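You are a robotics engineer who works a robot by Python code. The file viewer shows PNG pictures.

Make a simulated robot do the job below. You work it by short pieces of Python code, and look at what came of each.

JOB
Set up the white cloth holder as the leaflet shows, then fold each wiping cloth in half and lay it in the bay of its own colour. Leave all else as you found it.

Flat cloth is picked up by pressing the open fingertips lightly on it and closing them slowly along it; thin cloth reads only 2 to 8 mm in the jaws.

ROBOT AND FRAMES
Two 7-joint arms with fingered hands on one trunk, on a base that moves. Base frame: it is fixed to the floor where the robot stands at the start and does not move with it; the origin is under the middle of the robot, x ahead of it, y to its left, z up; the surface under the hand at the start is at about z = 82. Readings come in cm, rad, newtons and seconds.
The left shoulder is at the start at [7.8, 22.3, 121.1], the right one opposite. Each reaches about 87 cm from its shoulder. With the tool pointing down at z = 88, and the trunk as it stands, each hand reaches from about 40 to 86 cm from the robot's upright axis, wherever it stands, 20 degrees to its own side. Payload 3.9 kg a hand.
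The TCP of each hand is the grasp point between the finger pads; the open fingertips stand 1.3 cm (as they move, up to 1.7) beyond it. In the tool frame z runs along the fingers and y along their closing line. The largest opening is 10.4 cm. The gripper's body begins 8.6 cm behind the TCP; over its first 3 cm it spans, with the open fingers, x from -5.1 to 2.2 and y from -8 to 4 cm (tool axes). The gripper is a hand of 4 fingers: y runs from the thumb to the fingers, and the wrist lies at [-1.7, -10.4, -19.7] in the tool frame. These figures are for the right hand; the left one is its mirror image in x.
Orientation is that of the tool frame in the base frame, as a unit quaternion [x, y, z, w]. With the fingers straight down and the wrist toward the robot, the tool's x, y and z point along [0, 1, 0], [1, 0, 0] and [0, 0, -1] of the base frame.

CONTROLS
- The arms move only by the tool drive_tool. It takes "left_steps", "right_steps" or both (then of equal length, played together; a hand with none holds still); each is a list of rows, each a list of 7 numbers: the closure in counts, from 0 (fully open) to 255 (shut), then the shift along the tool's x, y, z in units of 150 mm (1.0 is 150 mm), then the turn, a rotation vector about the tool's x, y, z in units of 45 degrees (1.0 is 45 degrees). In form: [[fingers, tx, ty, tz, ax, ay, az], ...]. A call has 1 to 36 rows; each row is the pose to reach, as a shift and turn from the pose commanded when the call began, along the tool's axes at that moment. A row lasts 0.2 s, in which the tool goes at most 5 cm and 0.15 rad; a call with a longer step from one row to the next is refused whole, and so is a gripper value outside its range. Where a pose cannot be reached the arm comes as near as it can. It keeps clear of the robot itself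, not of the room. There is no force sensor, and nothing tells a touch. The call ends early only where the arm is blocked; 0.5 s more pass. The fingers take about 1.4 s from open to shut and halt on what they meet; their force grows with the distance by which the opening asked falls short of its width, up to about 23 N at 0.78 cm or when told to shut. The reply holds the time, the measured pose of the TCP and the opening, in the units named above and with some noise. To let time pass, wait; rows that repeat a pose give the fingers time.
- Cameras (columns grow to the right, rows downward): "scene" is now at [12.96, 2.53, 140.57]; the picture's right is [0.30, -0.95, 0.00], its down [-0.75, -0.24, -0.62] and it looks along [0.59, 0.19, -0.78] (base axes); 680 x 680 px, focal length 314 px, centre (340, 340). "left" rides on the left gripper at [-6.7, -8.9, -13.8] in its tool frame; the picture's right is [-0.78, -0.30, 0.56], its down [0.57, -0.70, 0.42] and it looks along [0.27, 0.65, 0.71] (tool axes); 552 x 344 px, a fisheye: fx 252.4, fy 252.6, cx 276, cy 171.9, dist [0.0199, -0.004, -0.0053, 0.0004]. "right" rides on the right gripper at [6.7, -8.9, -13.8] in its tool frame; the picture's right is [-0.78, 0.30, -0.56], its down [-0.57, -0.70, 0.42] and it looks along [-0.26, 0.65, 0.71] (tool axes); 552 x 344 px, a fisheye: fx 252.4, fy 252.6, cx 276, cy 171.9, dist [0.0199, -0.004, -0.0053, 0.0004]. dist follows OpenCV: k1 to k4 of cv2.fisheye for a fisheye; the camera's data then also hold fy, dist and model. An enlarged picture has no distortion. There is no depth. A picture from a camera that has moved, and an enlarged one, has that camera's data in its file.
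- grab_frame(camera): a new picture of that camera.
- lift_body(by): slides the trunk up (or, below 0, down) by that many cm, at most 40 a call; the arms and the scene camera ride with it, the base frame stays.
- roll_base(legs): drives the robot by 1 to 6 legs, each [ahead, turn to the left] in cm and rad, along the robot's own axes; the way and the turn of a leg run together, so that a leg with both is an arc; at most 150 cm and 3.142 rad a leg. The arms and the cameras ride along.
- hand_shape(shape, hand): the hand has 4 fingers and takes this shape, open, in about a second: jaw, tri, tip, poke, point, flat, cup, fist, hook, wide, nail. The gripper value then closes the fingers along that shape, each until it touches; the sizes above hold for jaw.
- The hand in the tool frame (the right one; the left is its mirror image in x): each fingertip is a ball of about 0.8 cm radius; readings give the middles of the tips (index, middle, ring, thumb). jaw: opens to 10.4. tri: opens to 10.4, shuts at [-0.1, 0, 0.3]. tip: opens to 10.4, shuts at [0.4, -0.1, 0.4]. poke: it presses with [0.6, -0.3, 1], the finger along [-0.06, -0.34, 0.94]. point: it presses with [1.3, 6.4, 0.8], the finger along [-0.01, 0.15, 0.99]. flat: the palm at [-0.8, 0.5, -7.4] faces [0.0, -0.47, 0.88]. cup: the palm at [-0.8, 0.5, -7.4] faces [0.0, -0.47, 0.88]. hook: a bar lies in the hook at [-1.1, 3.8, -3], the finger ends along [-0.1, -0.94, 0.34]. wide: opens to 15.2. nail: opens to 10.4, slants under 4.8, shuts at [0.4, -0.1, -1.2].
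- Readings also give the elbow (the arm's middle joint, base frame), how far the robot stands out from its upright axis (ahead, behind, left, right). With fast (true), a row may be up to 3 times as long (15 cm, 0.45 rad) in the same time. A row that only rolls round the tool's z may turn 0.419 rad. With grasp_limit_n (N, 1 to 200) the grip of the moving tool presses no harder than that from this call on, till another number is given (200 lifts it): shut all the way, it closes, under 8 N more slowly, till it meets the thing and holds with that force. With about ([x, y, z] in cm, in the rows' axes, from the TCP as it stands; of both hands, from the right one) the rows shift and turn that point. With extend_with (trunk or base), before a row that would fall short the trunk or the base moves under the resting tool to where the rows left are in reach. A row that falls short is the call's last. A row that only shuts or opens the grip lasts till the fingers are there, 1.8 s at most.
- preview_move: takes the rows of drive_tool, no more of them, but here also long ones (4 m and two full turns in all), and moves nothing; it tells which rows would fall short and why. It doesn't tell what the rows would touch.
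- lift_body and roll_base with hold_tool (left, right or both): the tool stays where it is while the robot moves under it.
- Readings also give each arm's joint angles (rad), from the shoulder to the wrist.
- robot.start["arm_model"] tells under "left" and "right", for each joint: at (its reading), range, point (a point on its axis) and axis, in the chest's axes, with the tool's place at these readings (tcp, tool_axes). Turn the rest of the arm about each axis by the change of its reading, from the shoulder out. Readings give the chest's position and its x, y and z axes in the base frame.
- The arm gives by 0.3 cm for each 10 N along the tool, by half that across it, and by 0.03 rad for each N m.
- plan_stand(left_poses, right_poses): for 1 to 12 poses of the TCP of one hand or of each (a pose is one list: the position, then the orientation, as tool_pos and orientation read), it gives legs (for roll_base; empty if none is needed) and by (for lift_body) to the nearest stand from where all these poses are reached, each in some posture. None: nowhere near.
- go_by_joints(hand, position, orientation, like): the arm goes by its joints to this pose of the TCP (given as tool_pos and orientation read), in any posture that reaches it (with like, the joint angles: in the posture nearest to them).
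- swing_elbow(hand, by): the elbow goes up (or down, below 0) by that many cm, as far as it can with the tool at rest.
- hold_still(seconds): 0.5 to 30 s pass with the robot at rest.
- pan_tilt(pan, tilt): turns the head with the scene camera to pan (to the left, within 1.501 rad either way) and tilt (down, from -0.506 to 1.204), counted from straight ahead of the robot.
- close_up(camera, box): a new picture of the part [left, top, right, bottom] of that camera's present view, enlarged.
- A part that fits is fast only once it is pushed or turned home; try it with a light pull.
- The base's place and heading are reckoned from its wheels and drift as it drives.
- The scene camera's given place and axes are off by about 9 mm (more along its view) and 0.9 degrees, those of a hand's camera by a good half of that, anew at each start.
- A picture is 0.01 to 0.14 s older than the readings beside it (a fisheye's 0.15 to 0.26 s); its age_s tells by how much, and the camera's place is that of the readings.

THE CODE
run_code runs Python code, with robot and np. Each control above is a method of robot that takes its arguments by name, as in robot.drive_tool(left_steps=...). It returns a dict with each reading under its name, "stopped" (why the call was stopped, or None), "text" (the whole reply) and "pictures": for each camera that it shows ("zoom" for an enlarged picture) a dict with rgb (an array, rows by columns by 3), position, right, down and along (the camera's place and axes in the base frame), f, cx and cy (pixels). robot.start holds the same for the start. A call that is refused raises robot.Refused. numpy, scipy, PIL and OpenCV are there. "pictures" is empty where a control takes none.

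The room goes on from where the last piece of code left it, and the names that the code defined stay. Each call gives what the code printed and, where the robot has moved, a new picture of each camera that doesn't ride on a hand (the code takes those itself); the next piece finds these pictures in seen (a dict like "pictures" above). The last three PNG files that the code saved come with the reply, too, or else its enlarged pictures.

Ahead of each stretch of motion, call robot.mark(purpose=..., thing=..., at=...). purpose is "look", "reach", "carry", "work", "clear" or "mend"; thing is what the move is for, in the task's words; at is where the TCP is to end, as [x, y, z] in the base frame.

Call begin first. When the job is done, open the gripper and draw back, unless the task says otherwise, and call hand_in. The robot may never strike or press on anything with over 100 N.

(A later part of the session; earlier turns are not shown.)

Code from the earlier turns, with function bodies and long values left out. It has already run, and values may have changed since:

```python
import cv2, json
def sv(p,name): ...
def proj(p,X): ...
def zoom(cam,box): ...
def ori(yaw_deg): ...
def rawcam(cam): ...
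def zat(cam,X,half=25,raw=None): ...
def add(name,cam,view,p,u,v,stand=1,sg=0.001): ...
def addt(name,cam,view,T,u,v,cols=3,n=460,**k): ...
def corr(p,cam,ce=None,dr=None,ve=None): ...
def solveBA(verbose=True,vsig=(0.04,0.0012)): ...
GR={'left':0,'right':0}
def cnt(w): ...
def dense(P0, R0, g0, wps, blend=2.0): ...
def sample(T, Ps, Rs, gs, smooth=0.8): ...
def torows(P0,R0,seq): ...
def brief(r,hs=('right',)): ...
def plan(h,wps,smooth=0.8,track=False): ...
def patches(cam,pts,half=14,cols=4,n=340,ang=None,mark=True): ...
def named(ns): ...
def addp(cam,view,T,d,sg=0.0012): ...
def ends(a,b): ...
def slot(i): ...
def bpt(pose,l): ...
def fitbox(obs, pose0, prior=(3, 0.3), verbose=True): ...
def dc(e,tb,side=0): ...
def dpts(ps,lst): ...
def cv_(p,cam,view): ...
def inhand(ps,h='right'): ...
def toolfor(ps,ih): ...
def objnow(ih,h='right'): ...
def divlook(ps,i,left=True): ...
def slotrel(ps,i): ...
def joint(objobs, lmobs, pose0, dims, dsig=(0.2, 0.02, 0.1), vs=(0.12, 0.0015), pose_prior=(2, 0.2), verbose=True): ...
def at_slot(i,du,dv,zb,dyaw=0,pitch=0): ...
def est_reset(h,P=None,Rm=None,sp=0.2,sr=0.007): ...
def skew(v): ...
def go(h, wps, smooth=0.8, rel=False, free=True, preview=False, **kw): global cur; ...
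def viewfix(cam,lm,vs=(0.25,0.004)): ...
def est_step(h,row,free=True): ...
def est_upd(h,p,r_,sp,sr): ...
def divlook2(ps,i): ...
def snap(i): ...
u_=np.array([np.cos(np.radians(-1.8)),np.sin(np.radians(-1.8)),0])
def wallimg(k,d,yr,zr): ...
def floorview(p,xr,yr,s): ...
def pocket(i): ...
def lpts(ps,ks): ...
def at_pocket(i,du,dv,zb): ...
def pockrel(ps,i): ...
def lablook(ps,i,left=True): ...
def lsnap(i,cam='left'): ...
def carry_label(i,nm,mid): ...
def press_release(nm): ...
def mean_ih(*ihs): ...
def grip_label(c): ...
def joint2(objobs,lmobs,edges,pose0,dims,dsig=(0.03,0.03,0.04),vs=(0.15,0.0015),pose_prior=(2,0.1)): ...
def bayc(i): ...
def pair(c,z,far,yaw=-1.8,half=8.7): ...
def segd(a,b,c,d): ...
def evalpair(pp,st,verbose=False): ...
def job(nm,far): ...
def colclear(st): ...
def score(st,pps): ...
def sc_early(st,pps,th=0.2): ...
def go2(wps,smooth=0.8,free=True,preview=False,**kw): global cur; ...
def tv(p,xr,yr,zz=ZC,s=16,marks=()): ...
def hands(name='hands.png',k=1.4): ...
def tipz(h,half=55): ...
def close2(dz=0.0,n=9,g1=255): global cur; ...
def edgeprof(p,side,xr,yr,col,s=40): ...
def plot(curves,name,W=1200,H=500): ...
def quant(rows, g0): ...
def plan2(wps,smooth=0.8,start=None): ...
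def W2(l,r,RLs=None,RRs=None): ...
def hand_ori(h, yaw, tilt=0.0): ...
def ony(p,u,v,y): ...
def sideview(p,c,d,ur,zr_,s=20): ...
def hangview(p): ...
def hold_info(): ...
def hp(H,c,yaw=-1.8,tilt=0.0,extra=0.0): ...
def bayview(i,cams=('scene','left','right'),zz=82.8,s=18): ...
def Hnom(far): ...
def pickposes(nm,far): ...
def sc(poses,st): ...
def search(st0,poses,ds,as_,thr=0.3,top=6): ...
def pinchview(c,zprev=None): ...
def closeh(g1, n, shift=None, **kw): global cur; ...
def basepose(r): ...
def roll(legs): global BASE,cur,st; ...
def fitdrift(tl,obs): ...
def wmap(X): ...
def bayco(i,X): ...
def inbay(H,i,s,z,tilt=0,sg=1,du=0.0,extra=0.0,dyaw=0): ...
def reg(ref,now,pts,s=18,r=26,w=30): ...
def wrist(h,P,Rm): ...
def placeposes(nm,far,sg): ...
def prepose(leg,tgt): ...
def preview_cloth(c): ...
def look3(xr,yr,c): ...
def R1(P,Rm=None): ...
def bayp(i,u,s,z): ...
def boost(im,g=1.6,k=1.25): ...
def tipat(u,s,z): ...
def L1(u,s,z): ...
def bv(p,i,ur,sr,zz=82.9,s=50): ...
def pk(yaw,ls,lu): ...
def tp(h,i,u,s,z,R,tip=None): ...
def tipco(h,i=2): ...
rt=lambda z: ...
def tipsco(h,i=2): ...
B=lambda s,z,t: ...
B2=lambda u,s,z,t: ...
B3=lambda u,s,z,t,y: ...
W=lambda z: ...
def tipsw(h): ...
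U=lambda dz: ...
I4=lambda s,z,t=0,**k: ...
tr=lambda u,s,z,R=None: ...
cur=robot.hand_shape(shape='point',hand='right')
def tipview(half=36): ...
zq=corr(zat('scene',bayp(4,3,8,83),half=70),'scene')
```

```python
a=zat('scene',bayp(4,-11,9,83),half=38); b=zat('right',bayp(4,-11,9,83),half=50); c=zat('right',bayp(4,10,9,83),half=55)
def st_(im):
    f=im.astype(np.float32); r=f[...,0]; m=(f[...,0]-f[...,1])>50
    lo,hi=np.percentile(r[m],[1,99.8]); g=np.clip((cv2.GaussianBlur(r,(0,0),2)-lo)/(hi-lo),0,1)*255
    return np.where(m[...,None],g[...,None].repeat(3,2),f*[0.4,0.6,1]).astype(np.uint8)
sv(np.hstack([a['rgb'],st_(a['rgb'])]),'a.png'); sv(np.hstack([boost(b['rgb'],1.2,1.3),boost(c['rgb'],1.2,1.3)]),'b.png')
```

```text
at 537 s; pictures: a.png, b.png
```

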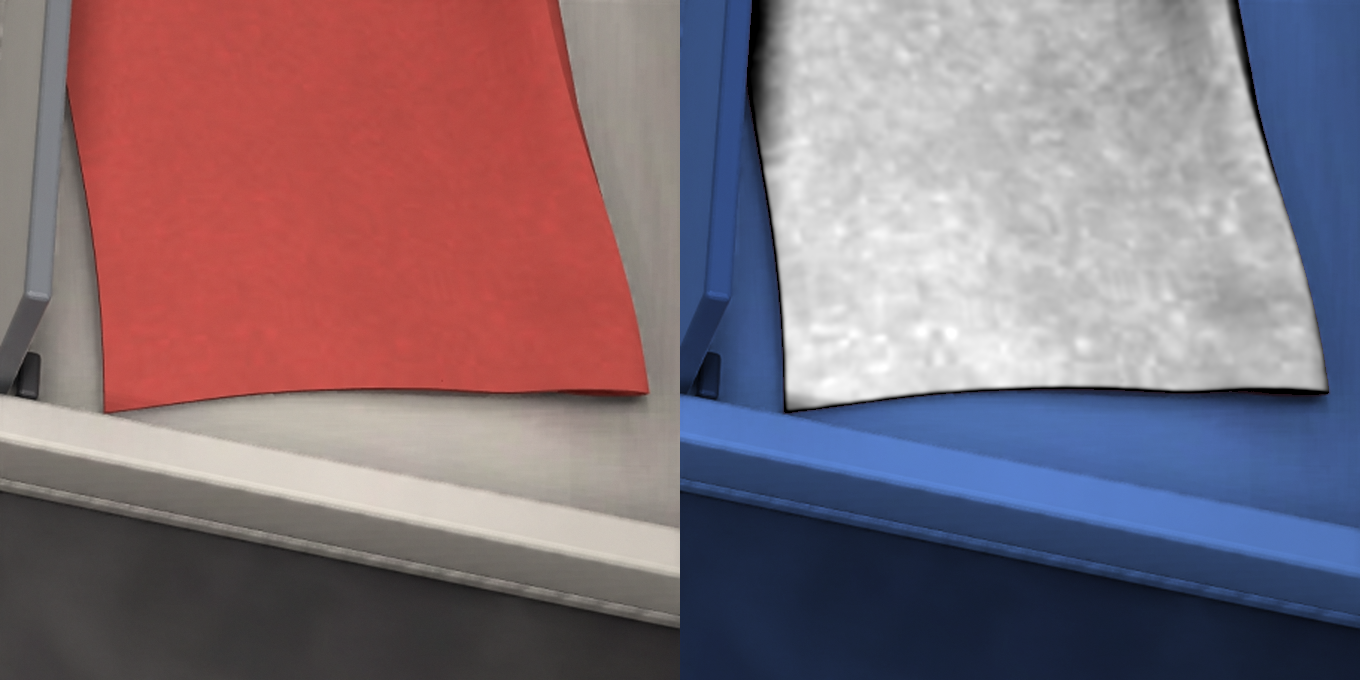

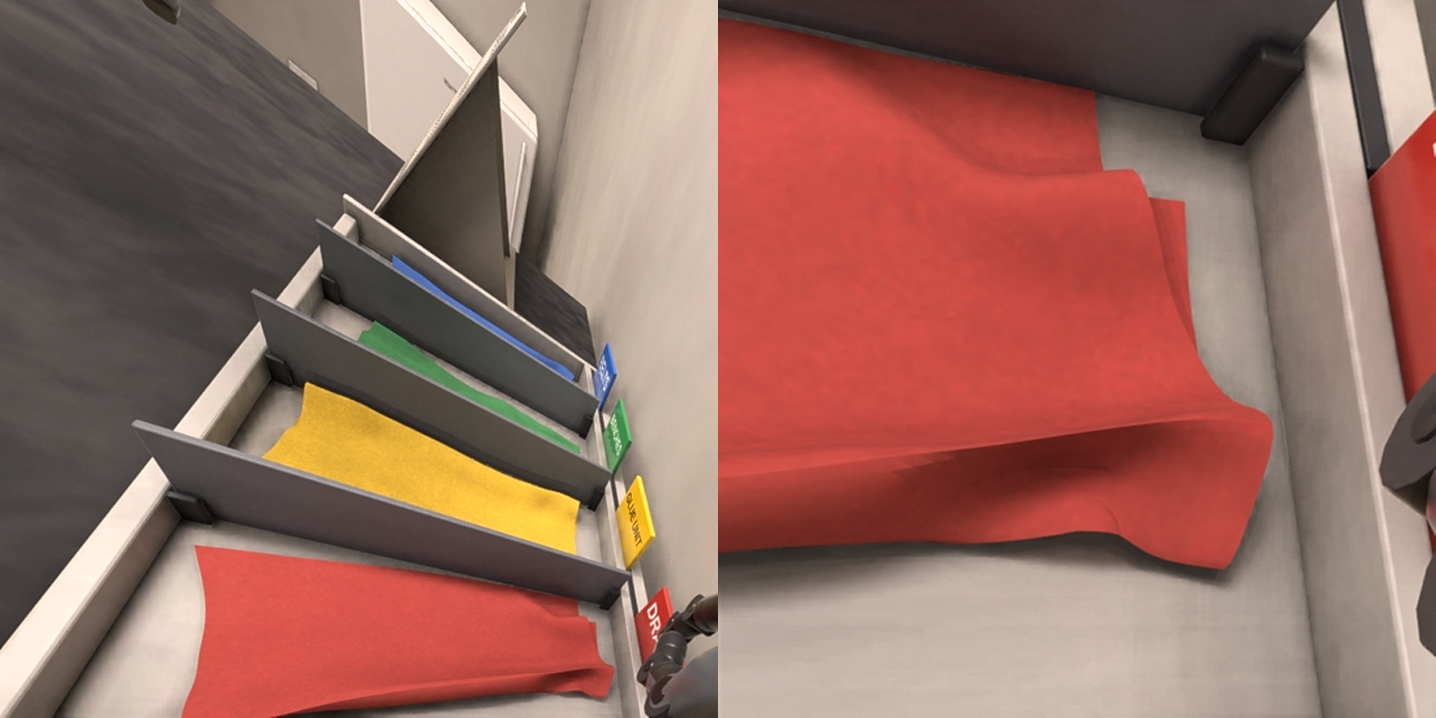

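```python
wps=[({'left':(np.array([57,58,103.]),ori(-50)),'right':(np.array([76,10,101.]),ori(45))},{'left':60},4),
     ({'left':(np.array([55,72,104.]),ori(-25)),'right':(np.array([64,5,104.]),ori(35))},{'left':0},4)]
seq=go2(wps,preview=True)
```

```text
11 every row is in reach
left fingertips at the last pose, as now bent (base frame): [[57.5, 69.8, 103.7], [58.4, 71.7, 103.7], [59.3, 73.6, 104.1], [51.9, 73.5, 103.8]]
right fingertips at the last pose, as now bent (base frame): [[68.4, 9.7, 104.0], [64.1, 3.7, 109.6], [64.9, 2.0, 110.2], [65.4, 8.2, 106.6]]
at 537 s; pictures: scene
```

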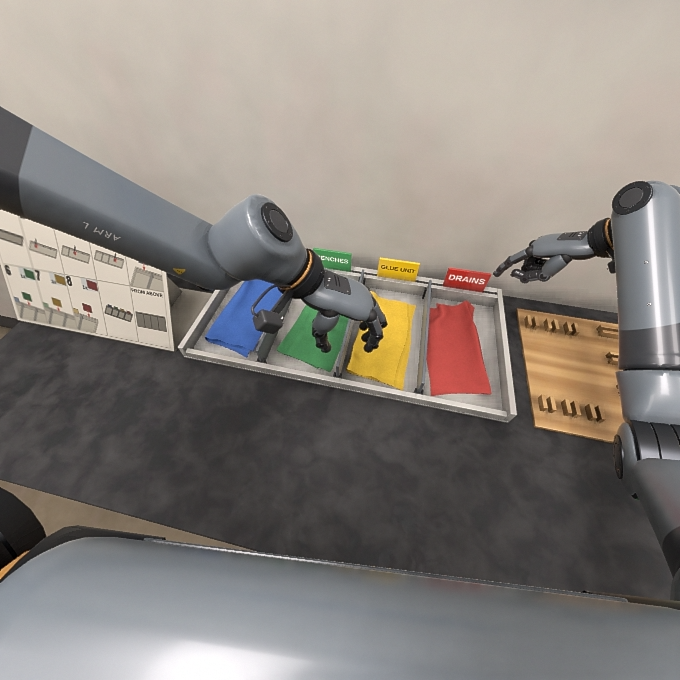

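```python
robot.mark(purpose='clear',thing='cloth holder',at=[64,5,104])
go2(wps,smooth=0.7)
cur=robot.hand_shape(shape='jaw',hand='right'); GR['right']=0
print(cur['left_gripper_width'],cur['right_gripper_width'])
z=zoom('scene',[165,150,535,520]); sv(z,'z.png')
sv(np.hstack([bayview(i,('scene',)) for i in (1,2,3,4)]),'bay.png')
```

```text
t 539.8 stopped None chest [20.24, 39.87, 120.83]
left [ 55.05  71.86 104.26] rpy [ -0.22  -0.13 -25.  ] w 9.69 elbow [13.45, 87.61, 126.91] q [1.859, 2.398, -2.018, 2.372, -1.326, 0.826, 2.819]
   tips [[-1.19, 5.94, 0.26], [1.05, 5.99, 0.37], [3.51, 5.92, 0.11], [0.03, -6.01, 0.2]]
right [ 63.77   4.91 104.05] rpy [-0.2  -0.11 35.08] w 0.01 elbow [28.55, -3.85, 101.91] q [-0.187, 0.796, 0.627, 2.386, 1.33, -1.689, -0.18]
   tips [[1.3, 6.31, -0.06], [-1.11, -0.7, -5.58], [-2.99, -1.0, -6.21], [1.86, 3.06, -2.58]]
["left joints allow a turn about the tool's z of: [4.887, 0.0]", "right joints allow a turn about the tool's z of: [0.349, -3.142]"]
    left meas-cmd [ 0.05 -0.14  0.26] [-0.25 -0.03 -0.  ]
    right meas-cmd [-0.23 -0.09  0.05] [-0.11 -0.2   0.08]
9.69 9.35
at 543 s; pictures: scene, z.png, bay.png
```

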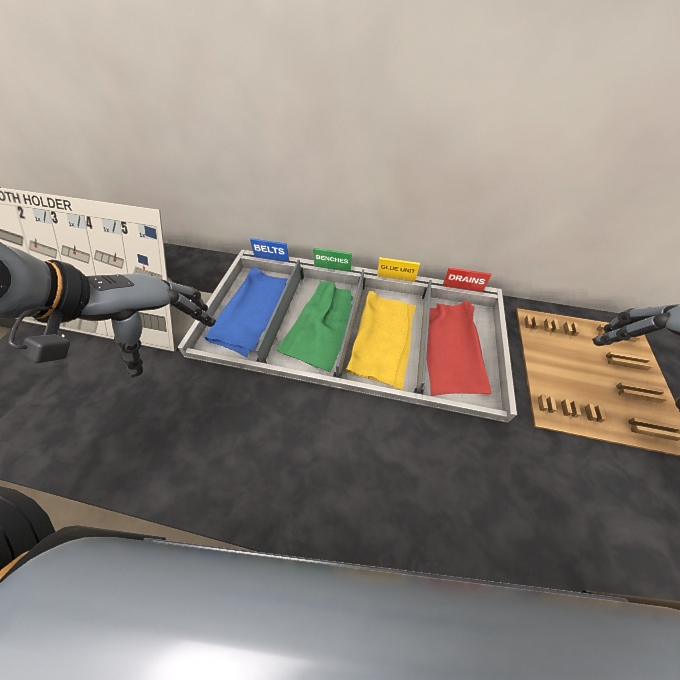

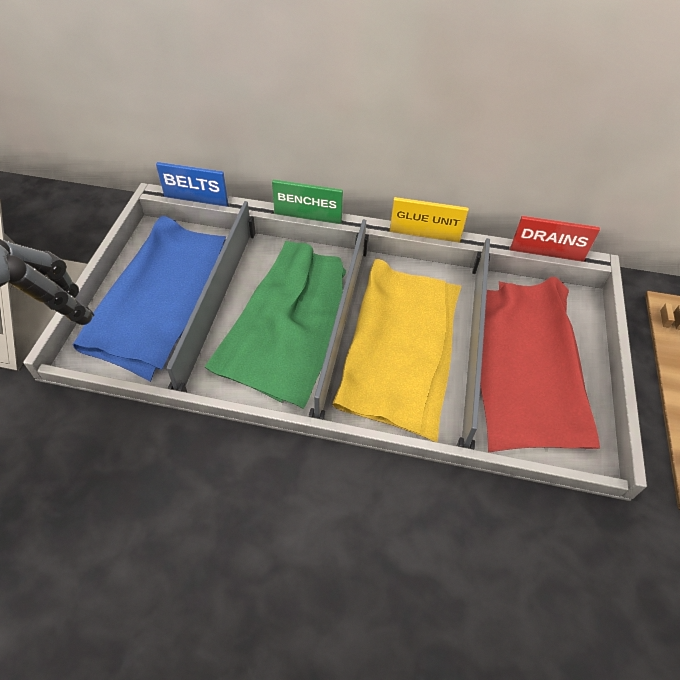

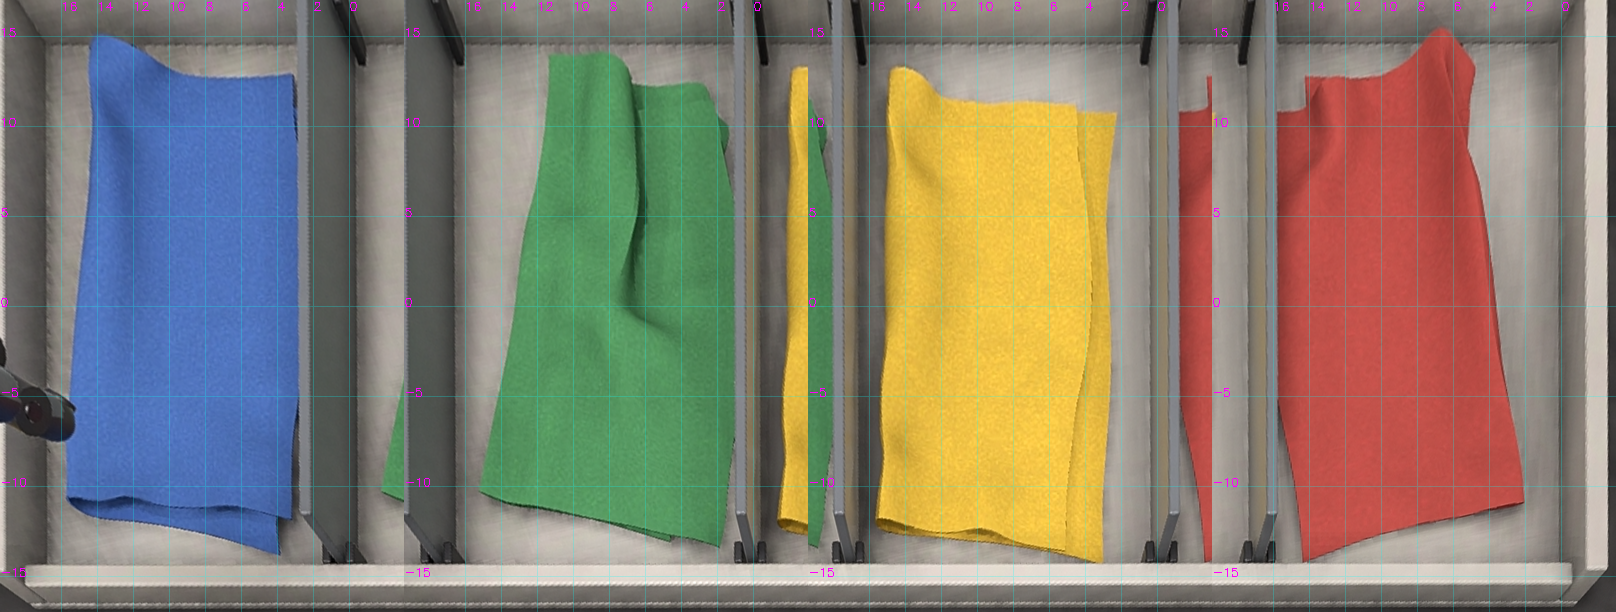

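```python
ims=[]
for i in (1.5,3.5):
    X=wmap(np.array(bayc(i))+15*u_); X[2]=88
    p=corr(zat('scene',X,half=72),'scene'); im=p['rgb'].copy()
    for k in (1,2,3,4):
        q=proj(p,np.array([bayp(k,16.3,s,91.3) for s in (3.2,13.2)])); cv2.line(im,tuple(q[0].astype(int)),tuple(q[1].astype(int)),(0,255,0),1)
    for k in (1,2,3):
        q=proj(p,np.array([bayp(k,u,-0.3,88.3) for u in (-15,15)])); cv2.line(im,tuple(q[0].astype(int)),tuple(q[1].astype(int)),(255,0,255),1)
    ims.append(im)
sv(np.hstack(ims),'a.png'); hands(k=1.6)
```

```text
at 546 s; pictures: a.png, hands.png
```

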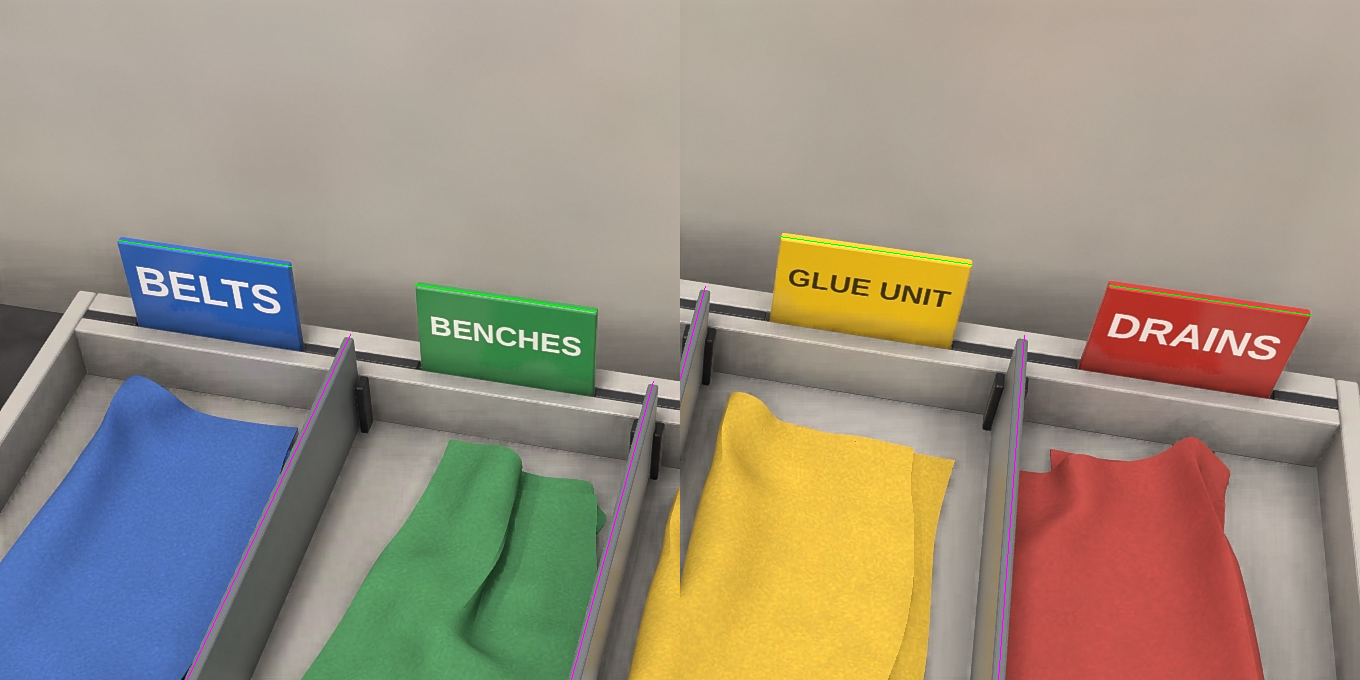

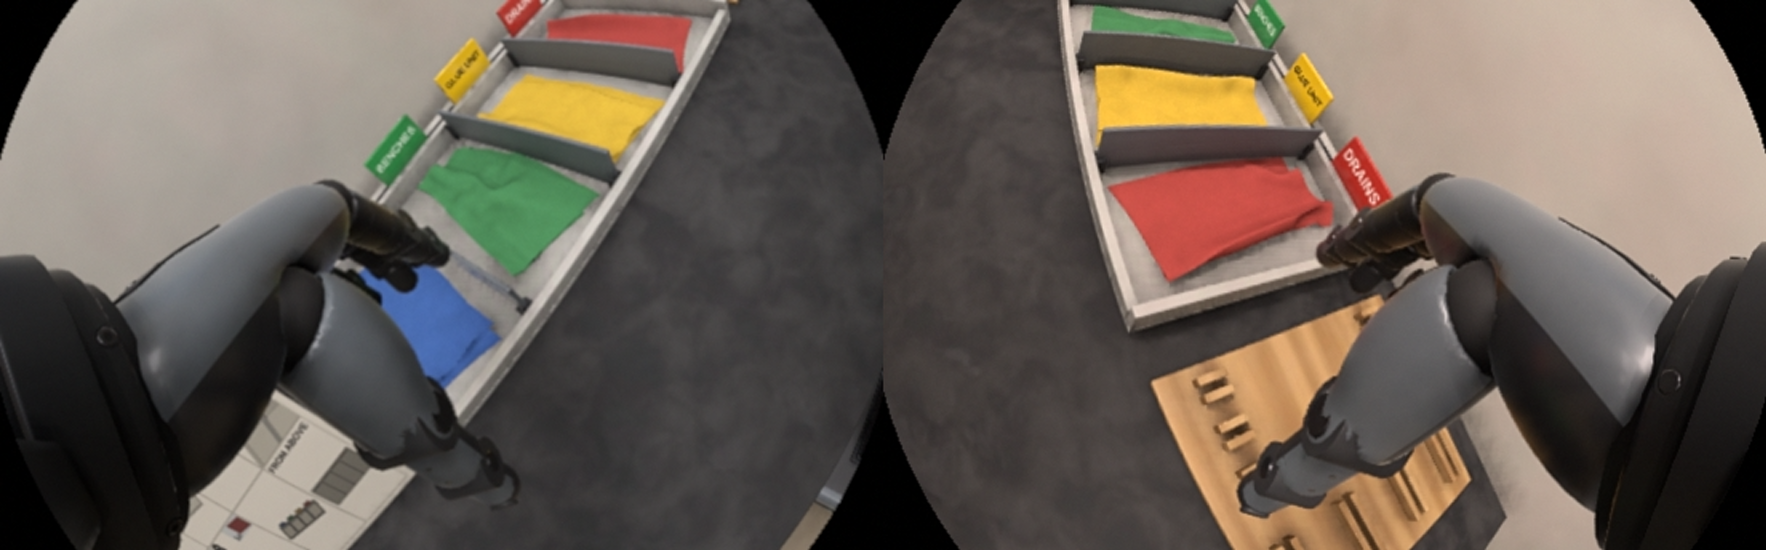

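Request:
hand_in()

```text
Handed in.
```

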